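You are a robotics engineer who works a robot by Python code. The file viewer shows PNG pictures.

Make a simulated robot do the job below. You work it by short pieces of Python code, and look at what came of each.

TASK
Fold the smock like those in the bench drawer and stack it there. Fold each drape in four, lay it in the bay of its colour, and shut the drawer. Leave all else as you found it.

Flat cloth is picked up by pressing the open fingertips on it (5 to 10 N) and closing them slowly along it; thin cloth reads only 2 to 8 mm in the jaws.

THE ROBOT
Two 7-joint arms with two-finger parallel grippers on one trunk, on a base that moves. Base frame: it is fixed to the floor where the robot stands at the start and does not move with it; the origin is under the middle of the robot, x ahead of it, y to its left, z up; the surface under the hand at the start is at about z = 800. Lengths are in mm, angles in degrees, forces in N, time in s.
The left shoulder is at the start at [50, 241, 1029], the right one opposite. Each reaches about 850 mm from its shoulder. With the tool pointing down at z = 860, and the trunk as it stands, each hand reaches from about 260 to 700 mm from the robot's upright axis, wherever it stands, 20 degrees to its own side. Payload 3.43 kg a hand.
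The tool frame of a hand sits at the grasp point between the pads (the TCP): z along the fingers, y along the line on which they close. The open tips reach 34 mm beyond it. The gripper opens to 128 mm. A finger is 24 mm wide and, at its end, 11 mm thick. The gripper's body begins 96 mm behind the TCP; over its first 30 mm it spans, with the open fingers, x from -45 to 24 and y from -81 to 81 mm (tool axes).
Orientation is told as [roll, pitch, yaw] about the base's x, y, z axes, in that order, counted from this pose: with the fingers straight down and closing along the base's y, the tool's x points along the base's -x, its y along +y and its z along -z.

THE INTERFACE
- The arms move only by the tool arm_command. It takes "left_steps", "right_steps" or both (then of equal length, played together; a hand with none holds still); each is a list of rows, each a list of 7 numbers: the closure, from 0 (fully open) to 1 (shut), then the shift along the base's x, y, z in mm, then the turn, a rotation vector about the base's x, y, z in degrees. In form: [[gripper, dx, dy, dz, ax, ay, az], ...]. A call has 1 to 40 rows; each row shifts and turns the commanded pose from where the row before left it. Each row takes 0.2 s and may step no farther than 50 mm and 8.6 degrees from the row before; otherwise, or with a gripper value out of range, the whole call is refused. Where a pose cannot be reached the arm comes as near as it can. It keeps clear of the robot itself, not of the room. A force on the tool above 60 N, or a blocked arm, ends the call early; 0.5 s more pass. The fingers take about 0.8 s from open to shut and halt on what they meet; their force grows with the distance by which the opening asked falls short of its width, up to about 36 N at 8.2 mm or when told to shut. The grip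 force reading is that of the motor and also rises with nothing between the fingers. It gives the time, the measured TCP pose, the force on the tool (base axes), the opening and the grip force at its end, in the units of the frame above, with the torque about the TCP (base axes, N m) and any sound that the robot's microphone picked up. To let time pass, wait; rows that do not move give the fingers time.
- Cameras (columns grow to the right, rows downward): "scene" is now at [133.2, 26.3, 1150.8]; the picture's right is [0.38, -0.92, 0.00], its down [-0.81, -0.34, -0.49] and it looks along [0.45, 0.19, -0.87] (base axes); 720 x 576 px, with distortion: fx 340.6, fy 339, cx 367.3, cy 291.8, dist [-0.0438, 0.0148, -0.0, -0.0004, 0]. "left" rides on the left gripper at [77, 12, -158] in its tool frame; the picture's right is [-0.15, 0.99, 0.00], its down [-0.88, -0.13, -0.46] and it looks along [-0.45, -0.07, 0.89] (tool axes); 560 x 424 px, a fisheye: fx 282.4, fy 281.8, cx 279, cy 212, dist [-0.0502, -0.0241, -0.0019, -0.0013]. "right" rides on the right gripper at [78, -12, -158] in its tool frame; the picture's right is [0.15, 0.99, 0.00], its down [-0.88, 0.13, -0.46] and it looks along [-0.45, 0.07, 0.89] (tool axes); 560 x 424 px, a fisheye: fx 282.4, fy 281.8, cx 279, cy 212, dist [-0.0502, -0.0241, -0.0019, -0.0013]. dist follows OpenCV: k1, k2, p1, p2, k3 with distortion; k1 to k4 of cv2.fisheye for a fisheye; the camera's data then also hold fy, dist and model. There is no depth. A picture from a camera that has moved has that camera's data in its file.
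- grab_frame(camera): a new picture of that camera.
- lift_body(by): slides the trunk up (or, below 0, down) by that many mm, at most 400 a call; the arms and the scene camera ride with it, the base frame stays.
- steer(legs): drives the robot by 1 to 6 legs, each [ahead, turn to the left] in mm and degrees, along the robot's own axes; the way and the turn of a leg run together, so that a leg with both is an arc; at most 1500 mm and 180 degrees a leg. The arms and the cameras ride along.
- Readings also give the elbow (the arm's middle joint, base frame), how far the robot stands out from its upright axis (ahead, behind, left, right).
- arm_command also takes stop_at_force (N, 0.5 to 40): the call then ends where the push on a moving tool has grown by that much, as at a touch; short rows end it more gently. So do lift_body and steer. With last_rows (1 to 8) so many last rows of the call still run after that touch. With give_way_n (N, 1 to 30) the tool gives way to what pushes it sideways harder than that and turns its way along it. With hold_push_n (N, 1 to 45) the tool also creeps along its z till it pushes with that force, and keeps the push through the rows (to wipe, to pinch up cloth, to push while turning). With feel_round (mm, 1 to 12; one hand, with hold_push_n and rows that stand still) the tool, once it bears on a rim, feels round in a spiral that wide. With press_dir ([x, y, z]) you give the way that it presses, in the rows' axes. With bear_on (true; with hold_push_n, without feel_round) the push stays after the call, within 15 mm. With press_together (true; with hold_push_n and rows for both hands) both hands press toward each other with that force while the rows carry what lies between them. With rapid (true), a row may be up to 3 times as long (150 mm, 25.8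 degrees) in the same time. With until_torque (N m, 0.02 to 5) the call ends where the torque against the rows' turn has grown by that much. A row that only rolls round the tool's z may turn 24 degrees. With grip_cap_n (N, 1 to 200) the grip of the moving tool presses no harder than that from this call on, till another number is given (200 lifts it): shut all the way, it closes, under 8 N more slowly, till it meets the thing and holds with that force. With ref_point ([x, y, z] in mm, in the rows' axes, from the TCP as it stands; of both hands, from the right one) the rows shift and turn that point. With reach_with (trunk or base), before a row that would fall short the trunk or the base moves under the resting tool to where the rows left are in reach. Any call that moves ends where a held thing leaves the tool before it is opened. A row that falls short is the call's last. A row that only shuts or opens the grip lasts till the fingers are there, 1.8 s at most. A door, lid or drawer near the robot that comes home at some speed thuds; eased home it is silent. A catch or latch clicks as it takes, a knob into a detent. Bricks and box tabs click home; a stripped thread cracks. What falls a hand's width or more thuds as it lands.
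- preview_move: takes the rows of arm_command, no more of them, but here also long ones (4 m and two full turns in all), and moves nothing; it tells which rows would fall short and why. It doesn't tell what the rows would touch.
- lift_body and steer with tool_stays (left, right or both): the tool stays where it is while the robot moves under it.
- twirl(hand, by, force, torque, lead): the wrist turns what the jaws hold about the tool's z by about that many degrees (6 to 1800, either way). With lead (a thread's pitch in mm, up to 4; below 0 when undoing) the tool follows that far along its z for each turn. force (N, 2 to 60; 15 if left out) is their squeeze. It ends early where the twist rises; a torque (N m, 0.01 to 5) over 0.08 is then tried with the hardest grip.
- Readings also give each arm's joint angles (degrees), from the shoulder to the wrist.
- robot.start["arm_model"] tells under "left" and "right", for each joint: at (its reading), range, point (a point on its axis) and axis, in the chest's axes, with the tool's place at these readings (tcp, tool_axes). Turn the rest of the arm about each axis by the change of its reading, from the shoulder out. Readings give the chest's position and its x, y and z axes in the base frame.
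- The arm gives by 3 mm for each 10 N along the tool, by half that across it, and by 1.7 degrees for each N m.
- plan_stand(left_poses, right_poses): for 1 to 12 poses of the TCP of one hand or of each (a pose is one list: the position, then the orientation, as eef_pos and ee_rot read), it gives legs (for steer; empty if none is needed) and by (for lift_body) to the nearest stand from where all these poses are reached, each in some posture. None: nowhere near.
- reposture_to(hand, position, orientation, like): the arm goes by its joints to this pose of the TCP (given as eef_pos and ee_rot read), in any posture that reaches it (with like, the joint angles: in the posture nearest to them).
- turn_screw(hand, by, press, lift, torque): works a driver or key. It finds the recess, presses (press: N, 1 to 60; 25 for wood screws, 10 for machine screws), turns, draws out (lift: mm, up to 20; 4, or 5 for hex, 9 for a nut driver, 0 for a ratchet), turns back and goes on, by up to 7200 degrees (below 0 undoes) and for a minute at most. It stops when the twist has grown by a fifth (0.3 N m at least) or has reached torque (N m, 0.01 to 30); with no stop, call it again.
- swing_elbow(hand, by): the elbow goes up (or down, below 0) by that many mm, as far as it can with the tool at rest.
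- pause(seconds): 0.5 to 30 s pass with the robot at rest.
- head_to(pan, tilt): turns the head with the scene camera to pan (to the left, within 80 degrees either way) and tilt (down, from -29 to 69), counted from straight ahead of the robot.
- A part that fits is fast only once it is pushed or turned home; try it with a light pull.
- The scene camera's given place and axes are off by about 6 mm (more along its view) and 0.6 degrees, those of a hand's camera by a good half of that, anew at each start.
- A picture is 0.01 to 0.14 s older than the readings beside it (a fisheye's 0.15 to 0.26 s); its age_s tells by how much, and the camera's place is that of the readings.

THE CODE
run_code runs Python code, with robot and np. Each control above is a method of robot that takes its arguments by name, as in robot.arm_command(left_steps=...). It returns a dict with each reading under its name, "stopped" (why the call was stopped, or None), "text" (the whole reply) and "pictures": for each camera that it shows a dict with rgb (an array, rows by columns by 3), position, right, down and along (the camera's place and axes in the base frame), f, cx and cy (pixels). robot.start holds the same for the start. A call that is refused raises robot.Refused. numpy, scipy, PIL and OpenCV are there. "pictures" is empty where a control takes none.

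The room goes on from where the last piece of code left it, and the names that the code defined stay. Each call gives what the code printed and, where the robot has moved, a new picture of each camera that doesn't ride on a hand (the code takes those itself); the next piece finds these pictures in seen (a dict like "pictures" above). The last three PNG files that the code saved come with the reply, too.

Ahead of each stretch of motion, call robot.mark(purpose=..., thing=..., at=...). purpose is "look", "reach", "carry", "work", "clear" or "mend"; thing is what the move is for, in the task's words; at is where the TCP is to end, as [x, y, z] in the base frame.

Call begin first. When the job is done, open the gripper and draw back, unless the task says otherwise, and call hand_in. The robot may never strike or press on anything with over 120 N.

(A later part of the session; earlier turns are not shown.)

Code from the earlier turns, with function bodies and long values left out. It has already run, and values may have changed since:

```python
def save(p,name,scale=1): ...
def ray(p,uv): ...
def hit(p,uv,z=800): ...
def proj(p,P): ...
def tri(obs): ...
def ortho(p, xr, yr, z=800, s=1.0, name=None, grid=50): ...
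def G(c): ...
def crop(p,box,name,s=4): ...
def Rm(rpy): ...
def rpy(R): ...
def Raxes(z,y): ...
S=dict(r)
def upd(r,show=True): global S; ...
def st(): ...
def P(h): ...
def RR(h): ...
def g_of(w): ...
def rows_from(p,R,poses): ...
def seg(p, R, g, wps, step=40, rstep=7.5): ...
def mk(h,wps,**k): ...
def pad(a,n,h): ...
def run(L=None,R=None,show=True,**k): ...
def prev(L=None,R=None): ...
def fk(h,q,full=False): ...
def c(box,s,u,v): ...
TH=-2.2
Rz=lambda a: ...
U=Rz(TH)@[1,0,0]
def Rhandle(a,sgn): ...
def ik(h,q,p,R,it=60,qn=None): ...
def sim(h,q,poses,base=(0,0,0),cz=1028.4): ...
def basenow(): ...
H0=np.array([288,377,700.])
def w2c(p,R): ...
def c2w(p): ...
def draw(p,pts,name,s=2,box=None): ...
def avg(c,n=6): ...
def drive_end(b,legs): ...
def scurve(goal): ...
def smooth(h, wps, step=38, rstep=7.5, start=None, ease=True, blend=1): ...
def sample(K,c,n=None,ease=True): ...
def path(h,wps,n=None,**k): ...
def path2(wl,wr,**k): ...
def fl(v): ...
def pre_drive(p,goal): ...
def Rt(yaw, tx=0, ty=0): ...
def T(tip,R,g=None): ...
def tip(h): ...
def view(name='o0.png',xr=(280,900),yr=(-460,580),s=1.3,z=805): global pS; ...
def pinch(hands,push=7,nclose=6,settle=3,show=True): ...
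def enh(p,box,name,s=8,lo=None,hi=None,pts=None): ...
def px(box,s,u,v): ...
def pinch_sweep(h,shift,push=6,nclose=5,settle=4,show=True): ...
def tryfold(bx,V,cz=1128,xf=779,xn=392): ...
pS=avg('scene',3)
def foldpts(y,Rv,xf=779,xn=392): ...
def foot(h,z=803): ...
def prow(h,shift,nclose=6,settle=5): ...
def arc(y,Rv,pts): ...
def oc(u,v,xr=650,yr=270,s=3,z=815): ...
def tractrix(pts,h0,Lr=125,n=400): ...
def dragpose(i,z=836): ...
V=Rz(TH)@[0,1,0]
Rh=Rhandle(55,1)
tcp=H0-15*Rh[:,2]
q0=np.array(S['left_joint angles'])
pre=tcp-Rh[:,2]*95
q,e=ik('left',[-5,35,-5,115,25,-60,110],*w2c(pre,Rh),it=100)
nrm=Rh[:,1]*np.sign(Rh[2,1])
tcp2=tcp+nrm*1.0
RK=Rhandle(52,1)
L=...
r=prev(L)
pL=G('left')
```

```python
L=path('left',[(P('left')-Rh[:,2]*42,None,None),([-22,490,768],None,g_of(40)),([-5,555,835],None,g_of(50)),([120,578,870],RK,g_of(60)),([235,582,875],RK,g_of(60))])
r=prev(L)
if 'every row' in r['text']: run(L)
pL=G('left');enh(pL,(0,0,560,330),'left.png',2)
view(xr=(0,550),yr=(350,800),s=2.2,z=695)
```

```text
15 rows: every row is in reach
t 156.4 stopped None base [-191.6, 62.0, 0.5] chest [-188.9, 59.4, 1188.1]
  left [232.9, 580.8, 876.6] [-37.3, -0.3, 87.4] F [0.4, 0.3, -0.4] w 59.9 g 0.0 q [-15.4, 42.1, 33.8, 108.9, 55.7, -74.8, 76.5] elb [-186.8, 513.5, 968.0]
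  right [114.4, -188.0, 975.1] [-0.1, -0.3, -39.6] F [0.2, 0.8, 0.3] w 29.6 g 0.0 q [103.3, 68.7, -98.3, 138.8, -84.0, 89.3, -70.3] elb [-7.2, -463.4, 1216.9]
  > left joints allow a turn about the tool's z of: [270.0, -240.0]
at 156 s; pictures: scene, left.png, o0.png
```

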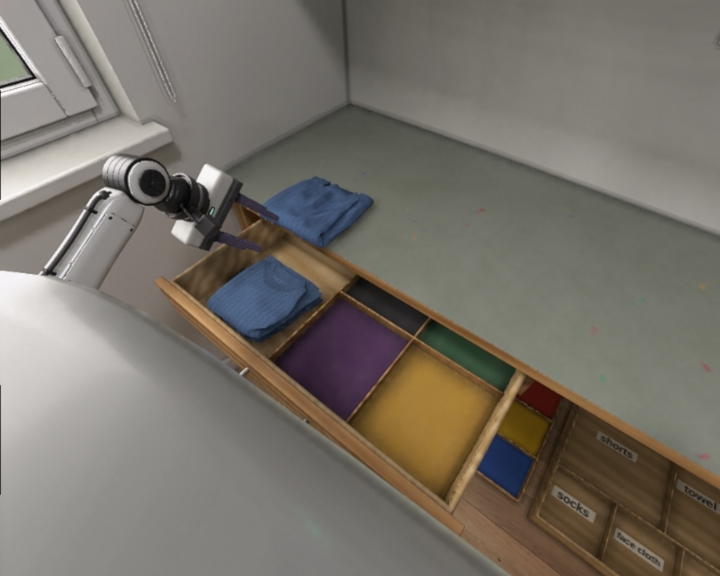

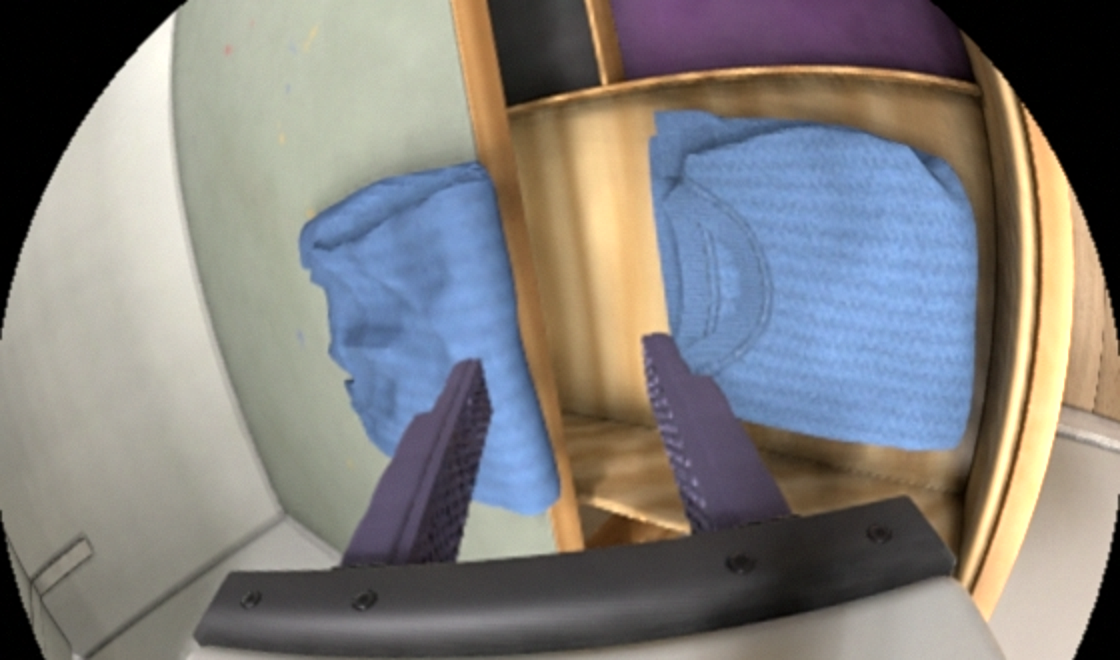

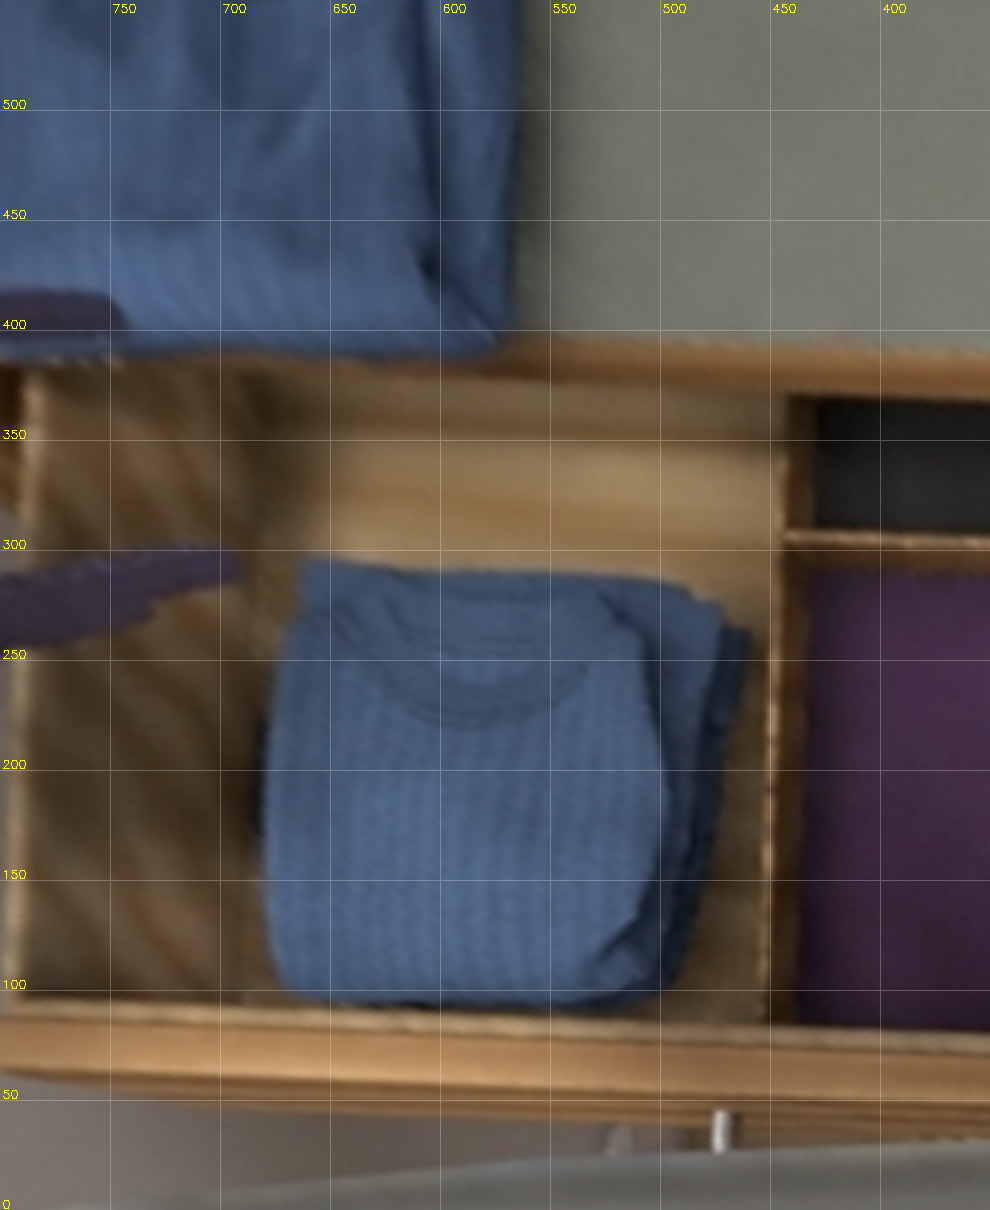

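```python
def oc(u,v,xr=550,yr=800,s=2.2,z=695): return proj(pS,[[xr-v/s,yr-u/s,z]])[0]
l=lambda u,v: px((0,0),2,u,v)
print('neck',tri([(pS,oc(476,727)),(pL,l(771,290))]))
print('shoulder R',tri([(pS,oc(642,637)),(pL,l(686,155))]))
print('hem corner R',tri([(pS,oc(722,606)),(pL,l(656,114))]))
print('fold L',tri([(pS,oc(292,990)),(pL,l(958,446))]))
print('fold R',tri([(pS,oc(618,942)),(pL,l(922,158))]))
print('divider cross',tri([(pS,oc(783,537)),(pL,l(603,86))]))
pL5=pL
ortho(pL,(20,560),(400,760),700,2.0,'o1.png')
ortho(pL,(250,560),(400,760),818,2.5,'o2.png')
print(pL['position'])
```

```text
neck (array([222.2, 588.1, 689. ]), [0.0, 0.0])
shoulder R (array([259.5, 506.2, 698.2]), [0.6, 0.6])
hem corner R (array([280.5, 477.9, 684.7]), [0.4, 0.4])
fold L (array([100.6, 668.6, 693.2]), [0.2, 0.2])
fold R (array([121.7, 510.3, 706.3]), [3.3, 3.3])
divider cross (array([315. , 452. , 680.9]), [0.8, 0.8])
[124.  507.5 993.1]
at 156 s; pictures: o1.png, o2.png
```

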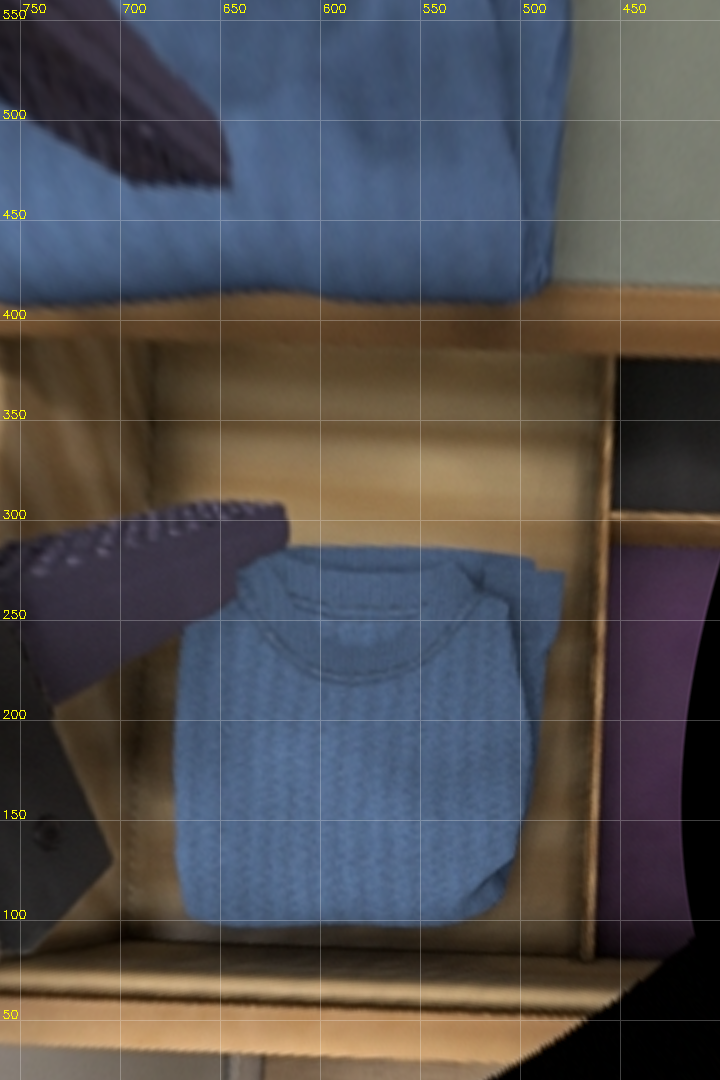

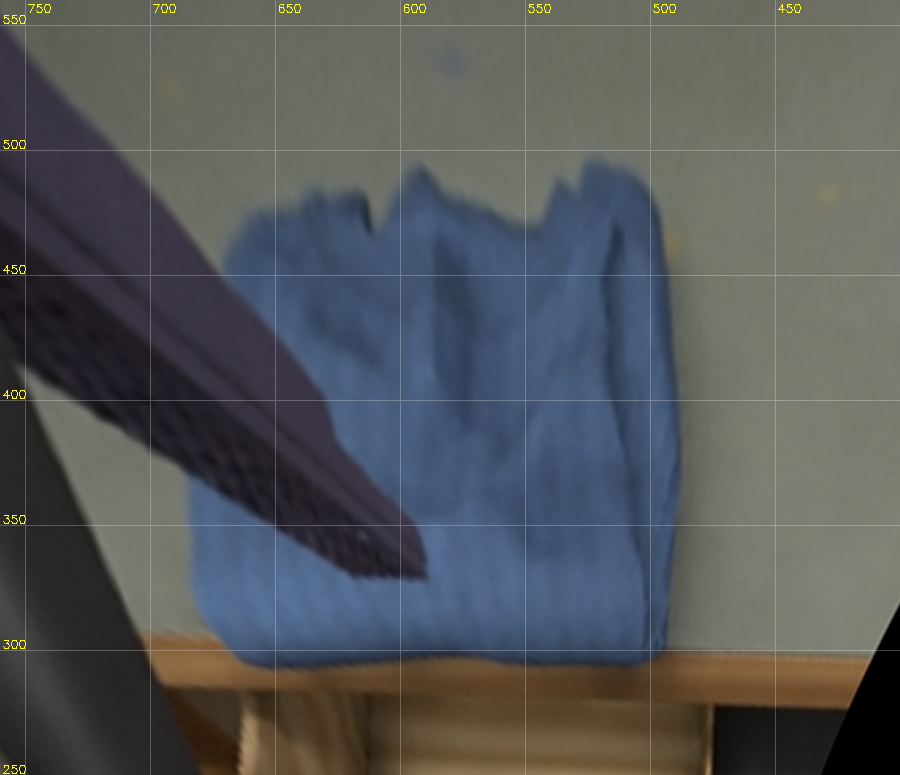

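```python
nK=RK[:,1]*np.sign(RK[2,1]);print(nK)
t0=np.array([332,586,815.])
robot.mark(purpose="reach", thing="folded smock", at=fl(t0-34*RK[:,2]))
run(path('left',[T(t0-RK[:,2]*35,RK,g_of(60)),T(t0,RK)],step=22))
pL=G('left');enh(pL,(100,40,460,300),'l1.png',3)
if abs(S['left_ft_force'][2])<5:
    run(prow('left',nK*13,nclose=6,settle=0))
    pL=G('left');enh(pL,(100,40,460,300),'l2.png',3)
```

```text
[ 0.78742992 -0.03025001  0.61566148]
t 158.1 stopped None base [-191.6, 62.0, 0.5] chest [-188.8, 59.4, 1188.1]
  left [313.3, 585.5, 841.1] [-38.0, -0.3, 87.8] F [0.6, 0.0, -0.3] w 59.9 g 0.1 q [2.0, 43.0, 16.9, 91.9, 50.8, -67.9, 75.3] elb [-115.0, 515.6, 965.8]
  right [114.6, -188.0, 975.1] [-0.1, -0.3, -39.6] F [-0.1, -0.7, 0.2] w 29.6 g 0.1 q [103.3, 68.7, -98.3, 138.8, -84.0, 89.3, -70.3] elb [-7.2, -463.4, 1216.9]
  > left joints allow a turn about the tool's z of: [270.0, -210.0]
t 159.7 stopped None base [-191.6, 62.0, 0.5] chest [-189.0, 59.4, 1188.2]
  left [322.9, 584.7, 848.6] [-38.0, 0.0, 88.0] F [-0.3, 0.4, -0.2] w 12.7 g 36.1 q [4.4, 44.2, 15.0, 90.8, 51.1, -68.2, 76.5] elb [-105.7, 522.0, 968.7]
  right [114.4, -188.0, 975.1] [-0.1, -0.3, -39.6] F [-0.3, 0.0, 0.4] w 29.6 g 0.1 q [103.3, 68.7, -98.3, 138.8, -84.0, 89.3, -70.3] elb [-7.2, -463.4, 1216.9]
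  > left joints allow a turn about the tool's z of: [270.0, -210.0]
at 160 s; pictures: scene, l1.png, l2.png
```

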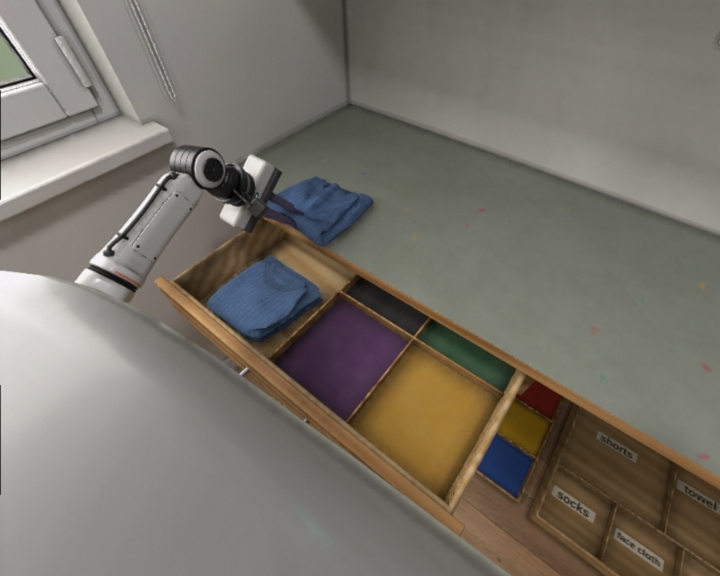

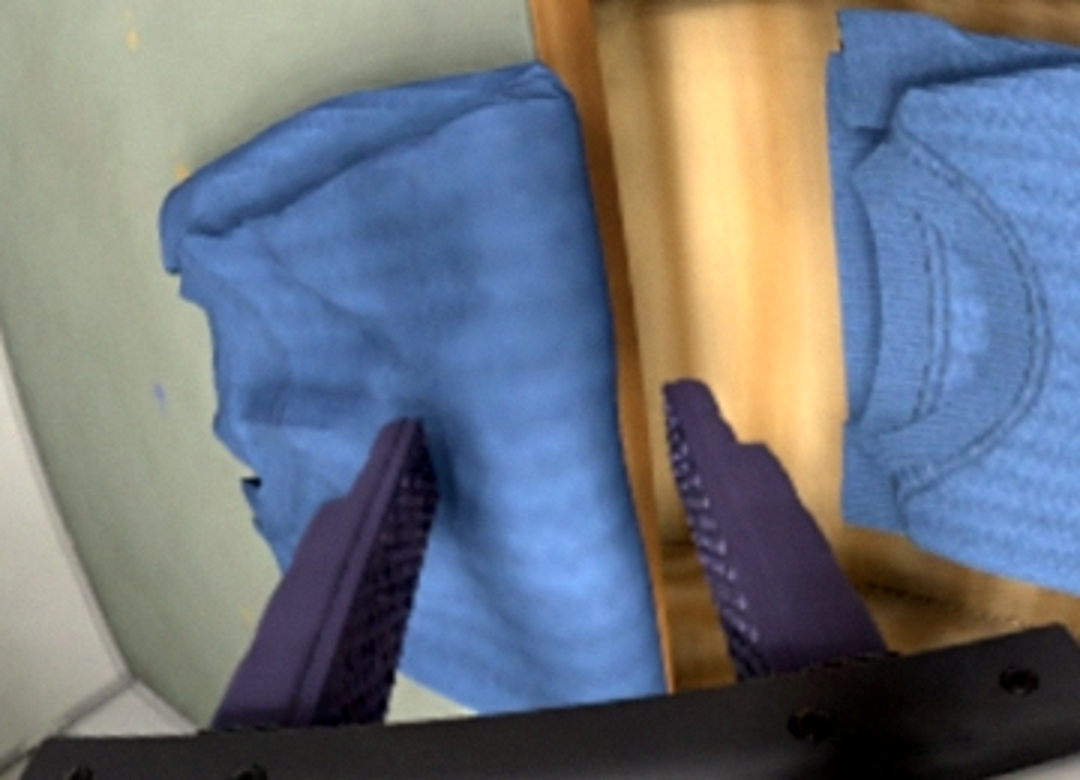

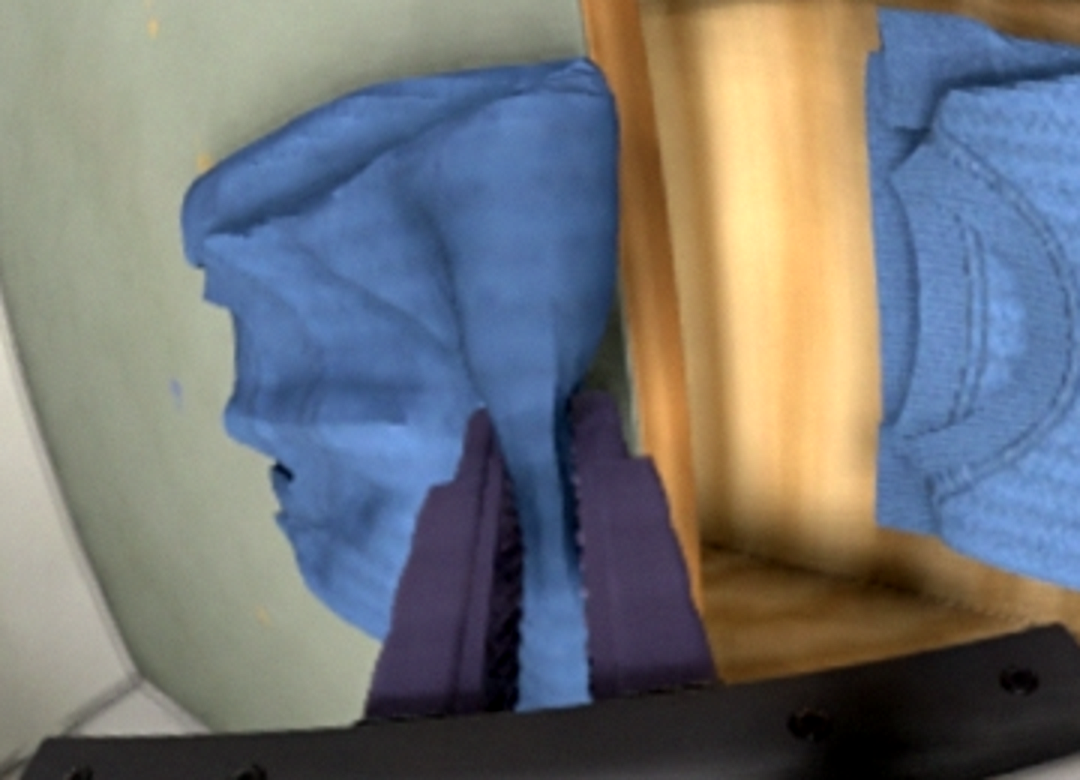

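```python
robot.mark(purpose="carry", thing="folded smock", at=[128,592,757])
L=path('left',[T([290,588,820],RK,1),T([245,590,810],RK,1),T([205,591,792],Rhandle(55,1),1)],step=22)
r=prev(L)
if 'every row' in r['text']: run(L)
pL=G('left');enh(pL,(0,0,560,330),'left.png',2)
pS=G('scene');enh(pS,(150,150,400,370),'c0.png',5)
```

```text
9 rows: every row is in reach
t 161.9 stopped None base [-191.6, 62.0, 0.5] chest [-188.9, 59.4, 1188.2]
  left [184.1, 592.1, 820.7] [-35.4, 0.0, 87.6] F [0.3, -0.1, -1.6] w 12.6 g 35.2 q [-25.2, 37.2, 37.3, 107.3, 57.1, -68.7, 69.3] elb [-230.6, 496.2, 959.2]
  right [114.4, -188.0, 975.1] [-0.1, -0.3, -39.6] F [-0.1, 0.9, 0.3] w 29.6 g 0.0 q [103.3, 68.8, -98.3, 138.8, -84.0, 89.3, -70.3] elb [-7.2, -463.4, 1216.9]
  > left joints allow a turn about the tool's z of: [260.0, -320.0]
at 162 s; pictures: scene, left.png, c0.png
```

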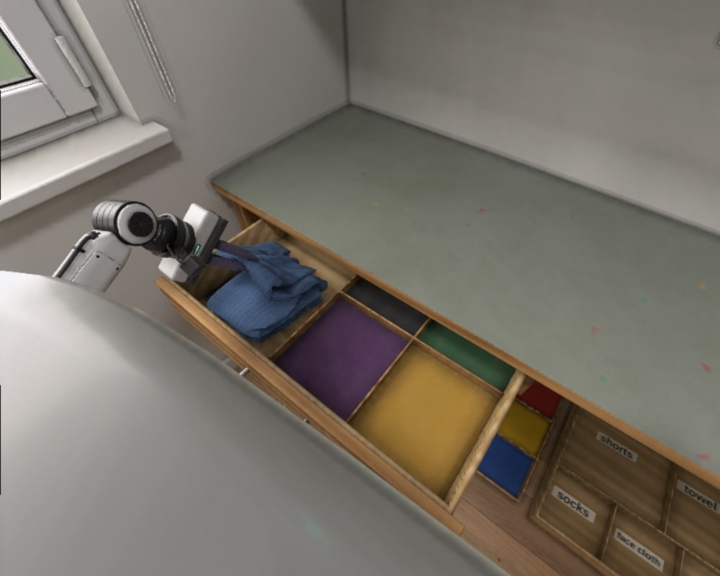

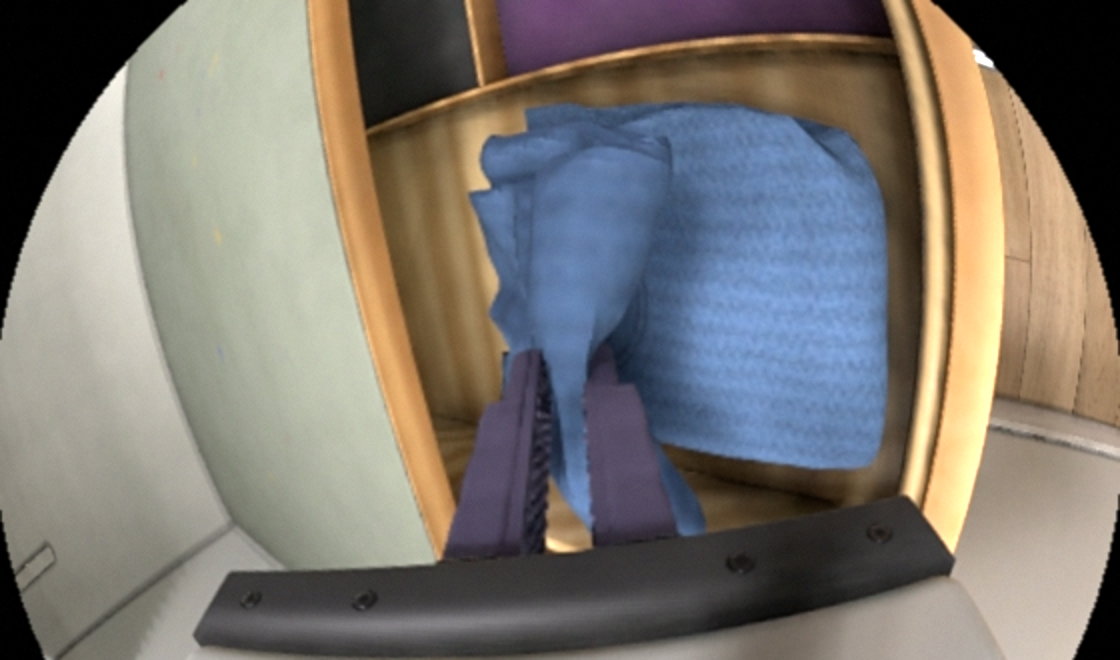

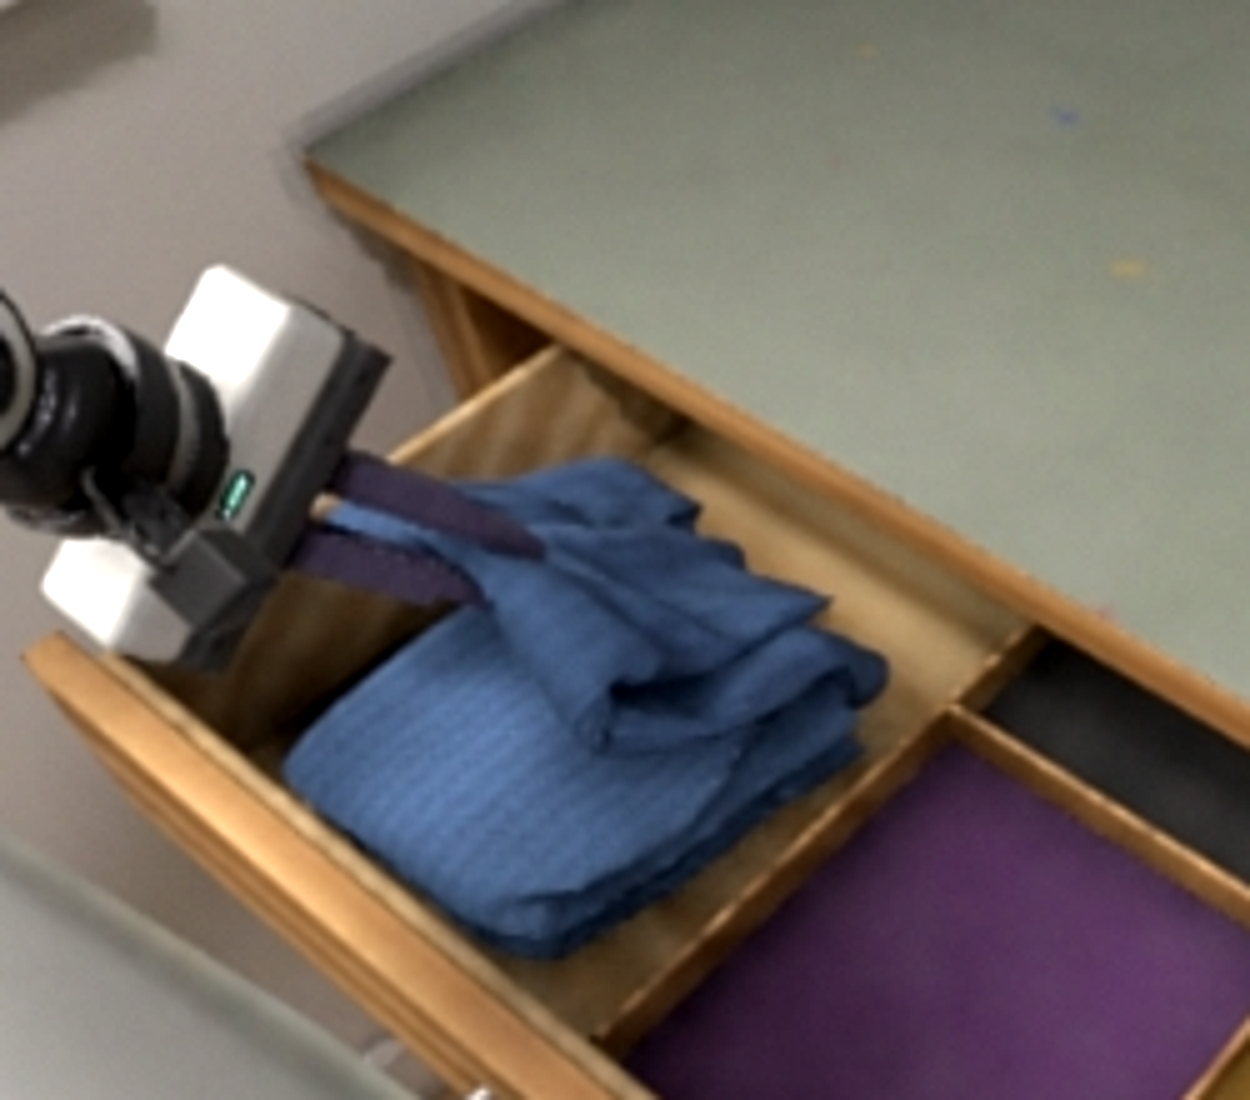

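```python
RU=Rhandle(77,1)
L=path('left',[T([168,591,776],Rhandle(64,1),1),T([140,591,748],Rhandle(73,1),1),T([131,591,724],RU,1)],step=18,rstep=4)
r=prev(L)
if 'every row' in r['text']: run(L)
pL=G('left');enh(pL,(0,0,560,330),'left.png',2)
pS=G('scene');enh(pS,(150,150,400,370),'c0.png',5)
```

```text
8 rows: every row is in reach
t 165.0 stopped None base [-191.6, 62.0, 0.5] chest [-190.0, 58.6, 1187.1]
  left [128.5, 592.9, 762.8] [-13.8, -0.4, 88.1] F [1.2, 0.0, 11.8] w 13.2 g 36.0 q [-25.7, 44.4, 28.4, 102.8, 52.4, -80.1, 77.2] elb [-219.9, 524.1, 987.3]
  right [115.5, -188.8, 975.4] [0.0, -0.3, -39.6] F [0.2, 0.0, -0.3] w 29.6 g 0.0 q [103.2, 68.8, -98.4, 138.8, -84.2, 89.2, -70.3] elb [-7.2, -463.4, 1216.9]
  > left joints allow a turn about the tool's z of: [260.0, -210.0]
at 165 s; pictures: scene, left.png, c0.png
```

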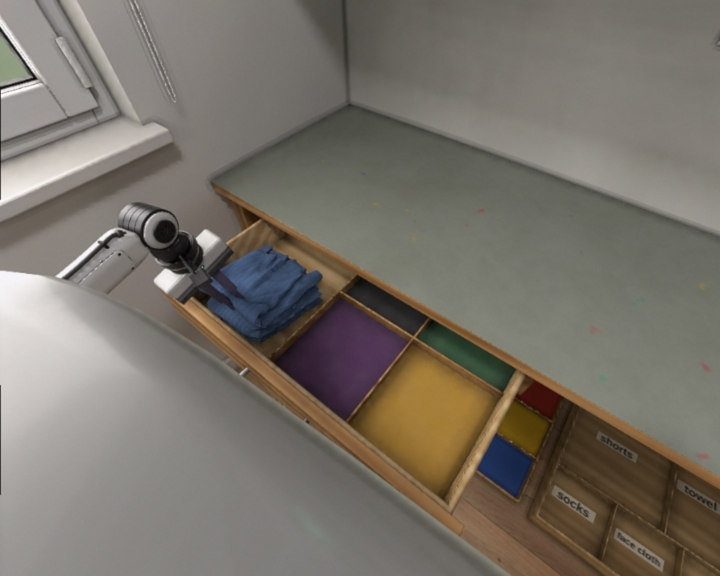

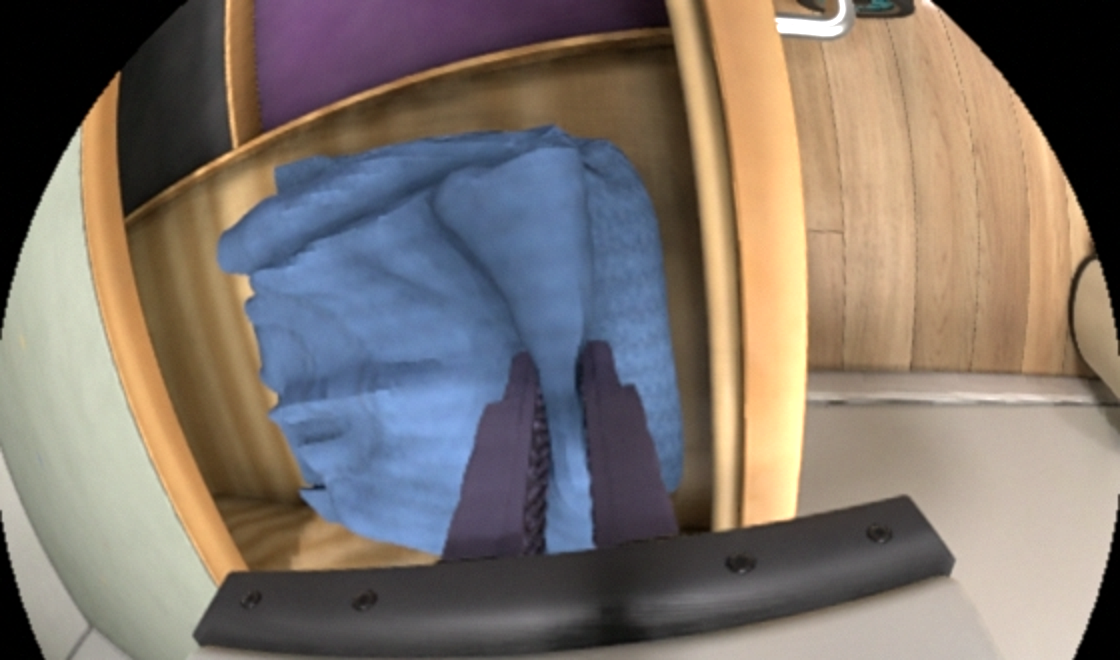

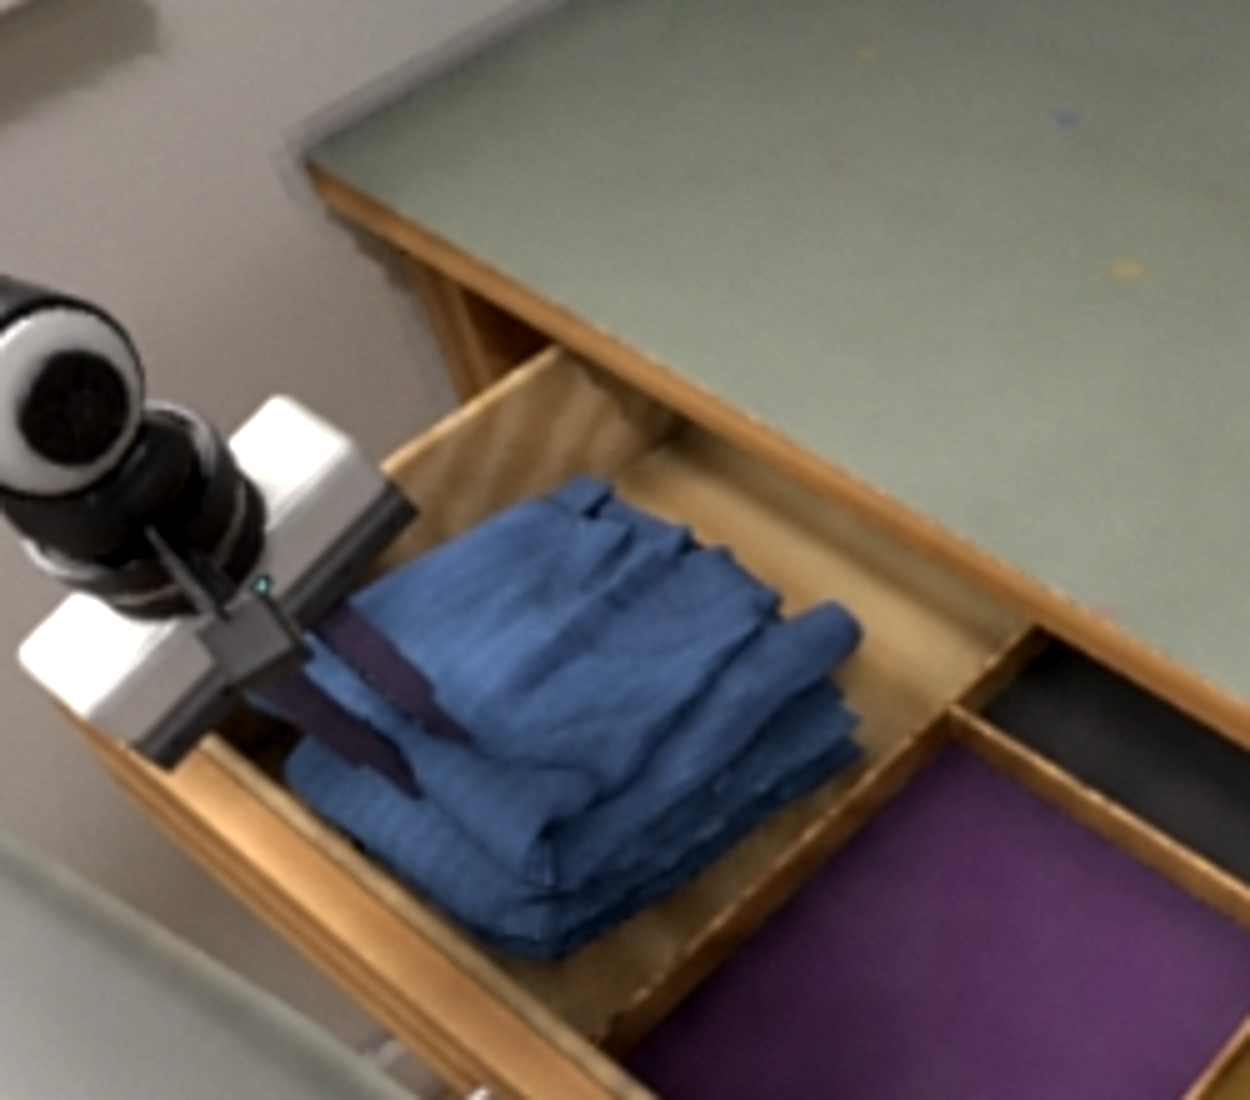

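```python
print(tip('left'))
run([[1,0,0,8,0,0,0],[1,-2,0,2,0,0,0]])
print(tip('left'))
robot.mark(purpose="clear", thing="folded smock", at=[150,585,880])
run([[g_of(28),1,0,0,0,0,0],[g_of(32),1,0,0,0,0,0]],show=False)
run(path('left',[(P('left')+[-6,0,45],None,None),([150,560,885],Rhandle(80,1),None)],step=25))
pL=G('left');enh(pL,(0,0,560,330),'left.png',2)
pS=G('scene');enh(pS,(150,150,400,370),'c0.png',5)
ortho(pL,(20,400),(420,760),730,2.5,'o1.png')
```

```text
[136.61332137 592.86149141 729.78223912]
t 165.7 stopped None base [-191.6, 62.0, 0.5] chest [-188.0, 60.4, 1185.1]
  left [124.4, 592.3, 768.4] [-13.1, 0.0, 88.1] F [2.4, -0.9, 2.3] w 12.8 g 36.3 q [-26.1, 44.7, 29.2, 103.9, 52.9, -81.7, 77.9] elb [-223.6, 526.3, 985.9]
  right [115.5, -188.3, 974.1] [-0.1, -0.3, -39.6] F [-0.3, -0.7, 0.7] w 29.6 g 0.1 q [103.3, 68.7, -98.3, 138.8, -84.0, 89.3, -70.3] elb [-7.2, -463.4, 1216.9]
  > left joints allow a turn about the tool's z of: [260.0, -210.0]
[132.10190774 592.04450141 735.28481711]
t 168.7 stopped None base [-191.6, 62.0, 0.5] chest [-188.0, 60.6, 1184.8]
  left [151.5, 563.0, 883.0] [-9.9, 0.0, 87.7] F [0.3, 0.1, -0.2] w 32.3 g 0.1 q [-17.8, 56.8, 30.0, 112.8, 62.7, -99.1, 91.5] elb [-175.7, 564.2, 1029.1]
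  right [115.5, -188.1, 974.2] [-0.1, -0.3, -39.6] F [0.4, -0.4, -0.2] w 29.6 g 0.0 q [103.4, 68.7, -98.3, 138.8, -84.0, 89.3, -70.3] elb [-6.7, -462.2, 1212.6]
  > left joints allow a turn about the tool's z of: [270.0, -90.0]
at 169 s; pictures: scene, left.png, c0.png, o1.png
```

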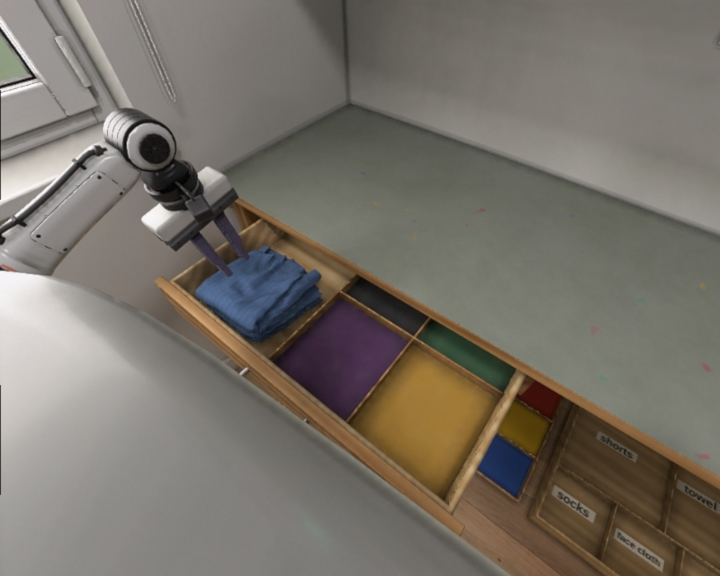

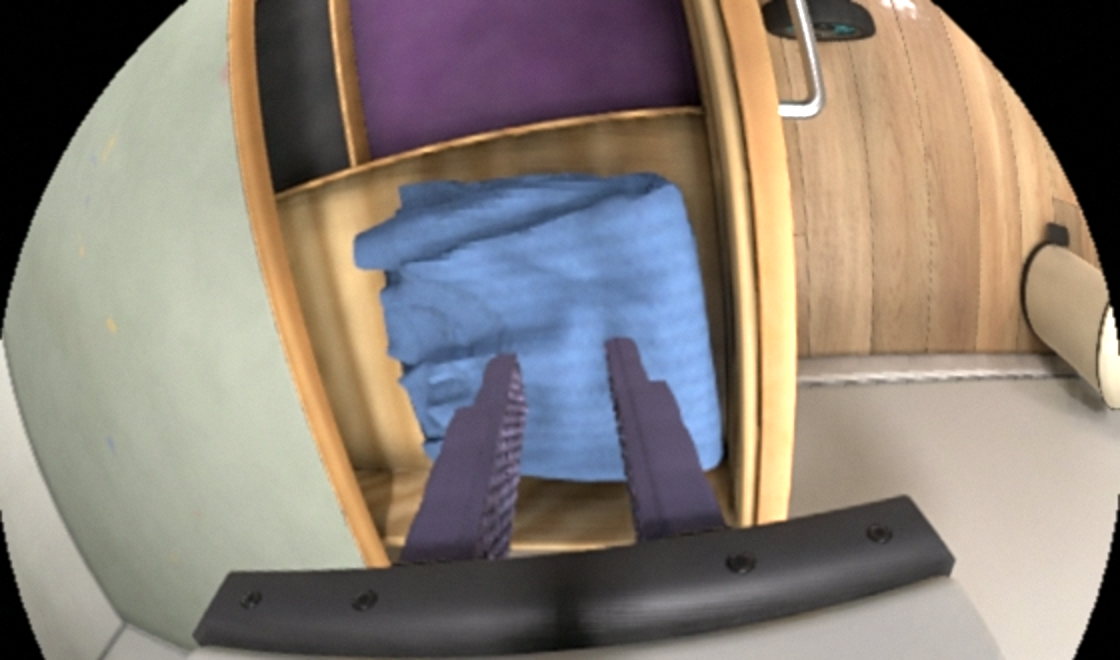

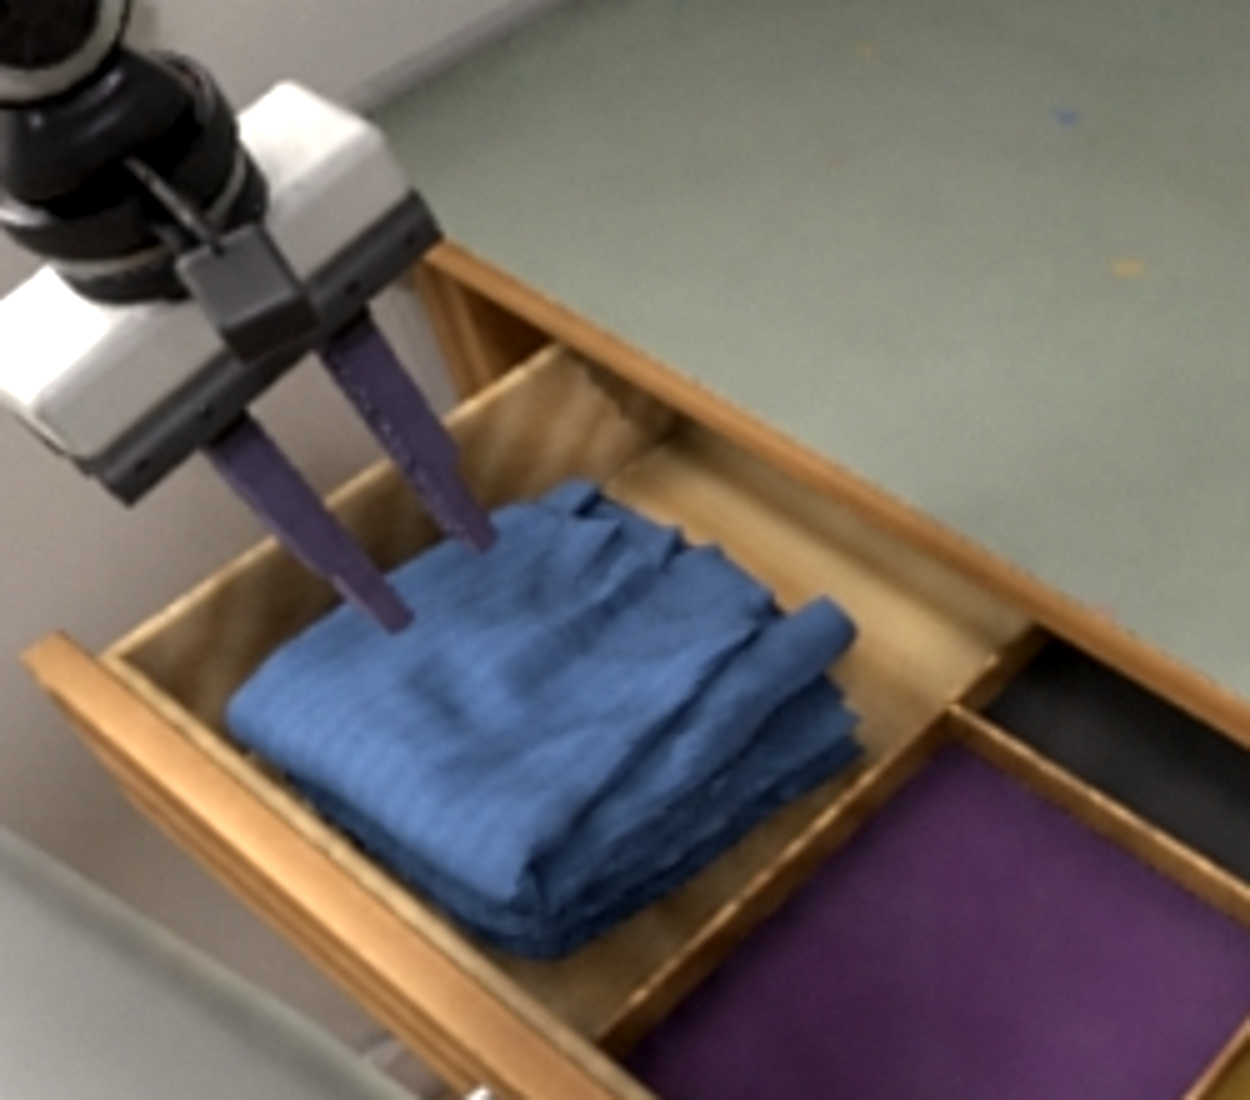

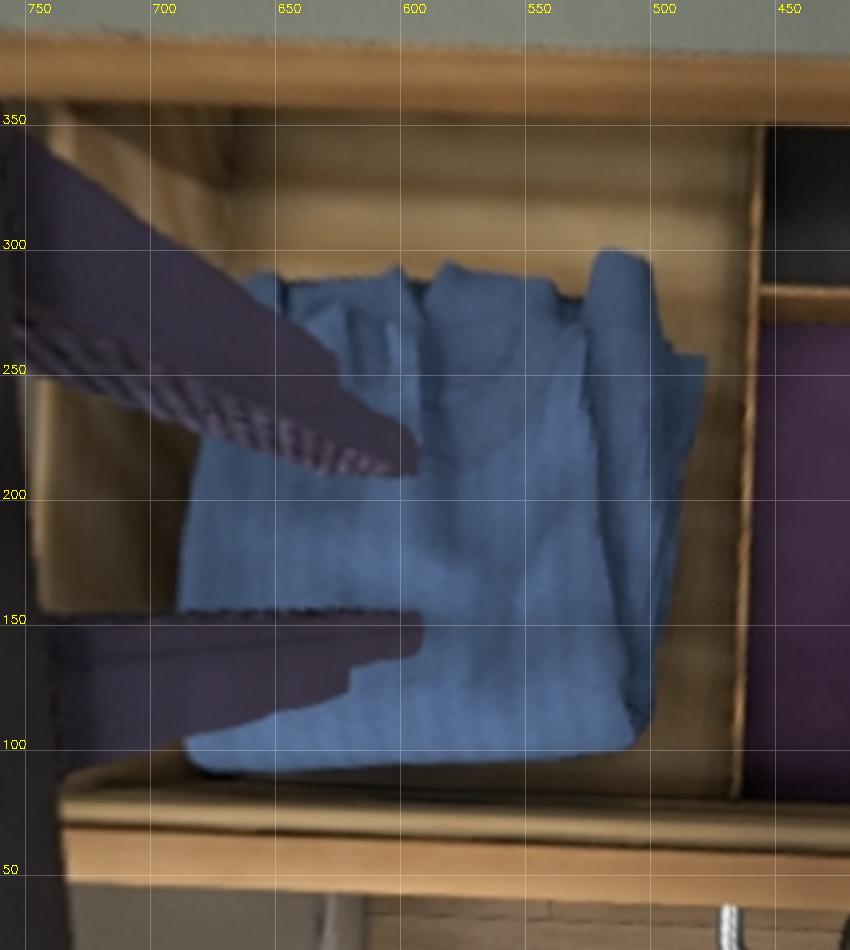

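```python
print('roll',hit(pL,[l(1050,270)],0),hit(pL,[l(1110,360)],700))
pL6=pL;pS6=pS
print('top of fold',tri([(pS,px((150,150),5,512,893)),(pL,l(668,180))]),tri([(pS,px((150,150),5,232,708)),(pL,l(716,466))]))
print('wall top',tri([(pS,px((150,150),5,103,655)),(pL,l(735,527))]))
H1=H0-U*279.5+[0,2,0]
Rh=Rhandle(56,1); tcp=H1-15*Rh[:,2]+Rh[:,1]*np.sign(Rh[2,1])*1.0; pre=tcp-Rh[:,2]*55
robot.mark(purpose="reach", thing="bench drawer handle", at=fl(tcp))
upd(robot.steer(legs=[[-200,0]]))
L=path('left',[(tcp-Rh[:,2]*120+[0,30,0],Rh,g_of(30)),(pre,Rh,None)])
r=prev(L+[[1,*(Rh[:,2]*27),0,0,0]]*2+[[1,*(-U*40),0,0,0]]*5)
if 'every row' in r['text']: run(L)
pL=G('left');draw(pL,[H1,H1+V*75,H1-V*75],'left.png',2)
```

```text
roll [[-830.91423712  732.38989192    0.        ]] [[-317.82455938  643.62196373  700.        ]]
top of fold (array([104.8, 503.9, 737.2]), [1.2, 1.2]) (array([ 97.2, 679.3, 735.5]), [0.8, 0.8])
wall top (array([ 81.8, 725.2, 752. ]), [7.4, 7.4])
t 170.5 stopped None base [-393.7, 57.1, 0.6] chest [-391.0, 57.6, 1186.7]
  left [-49.6, 559.1, 882.8] [-9.8, -0.1, 87.6] F [-0.2, 0.3, 1.0] w 32.3 g 0.1 q [-17.9, 56.7, 30.0, 112.8, 62.7, -99.1, 91.4] elb [-376.5, 563.8, 1030.2]
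  right [-89.2, -189.7, 974.9] [-0.1, -0.3, -39.8] F [-0.1, 0.2, -0.3] w 29.6 g 0.1 q [103.4, 68.8, -98.3, 138.8, -84.0, 89.3, -70.3] elb [-208.9, -464.5, 1214.7]
15 rows: every row is in reach
t 173.1 stopped None base [-393.3, 58.9, 0.4] chest [-391.3, 57.7, 1186.3]
  left [-30.6, 393.8, 760.8] [-34.0, 0.1, 87.8] F [-0.3, -0.4, -0.7] w 30.2 g 0.0 q [-28.2, 22.4, 10.0, 127.0, 22.8, -65.4, 93.5] elb [-460.9, 420.7, 924.1]
  right [-89.6, -189.6, 974.8] [-0.1, -0.3, -39.8] F [-0.1, 0.5, 0.6] w 29.6 g 0.1 q [103.4, 68.7, -98.3, 138.8, -83.9, 89.4, -70.3] elb [-211.8, -465.5, 1211.3]
  > left joints allow a turn about the tool's z of: [340.0, -60.0]
at 173 s; pictures: scene, left.png
```

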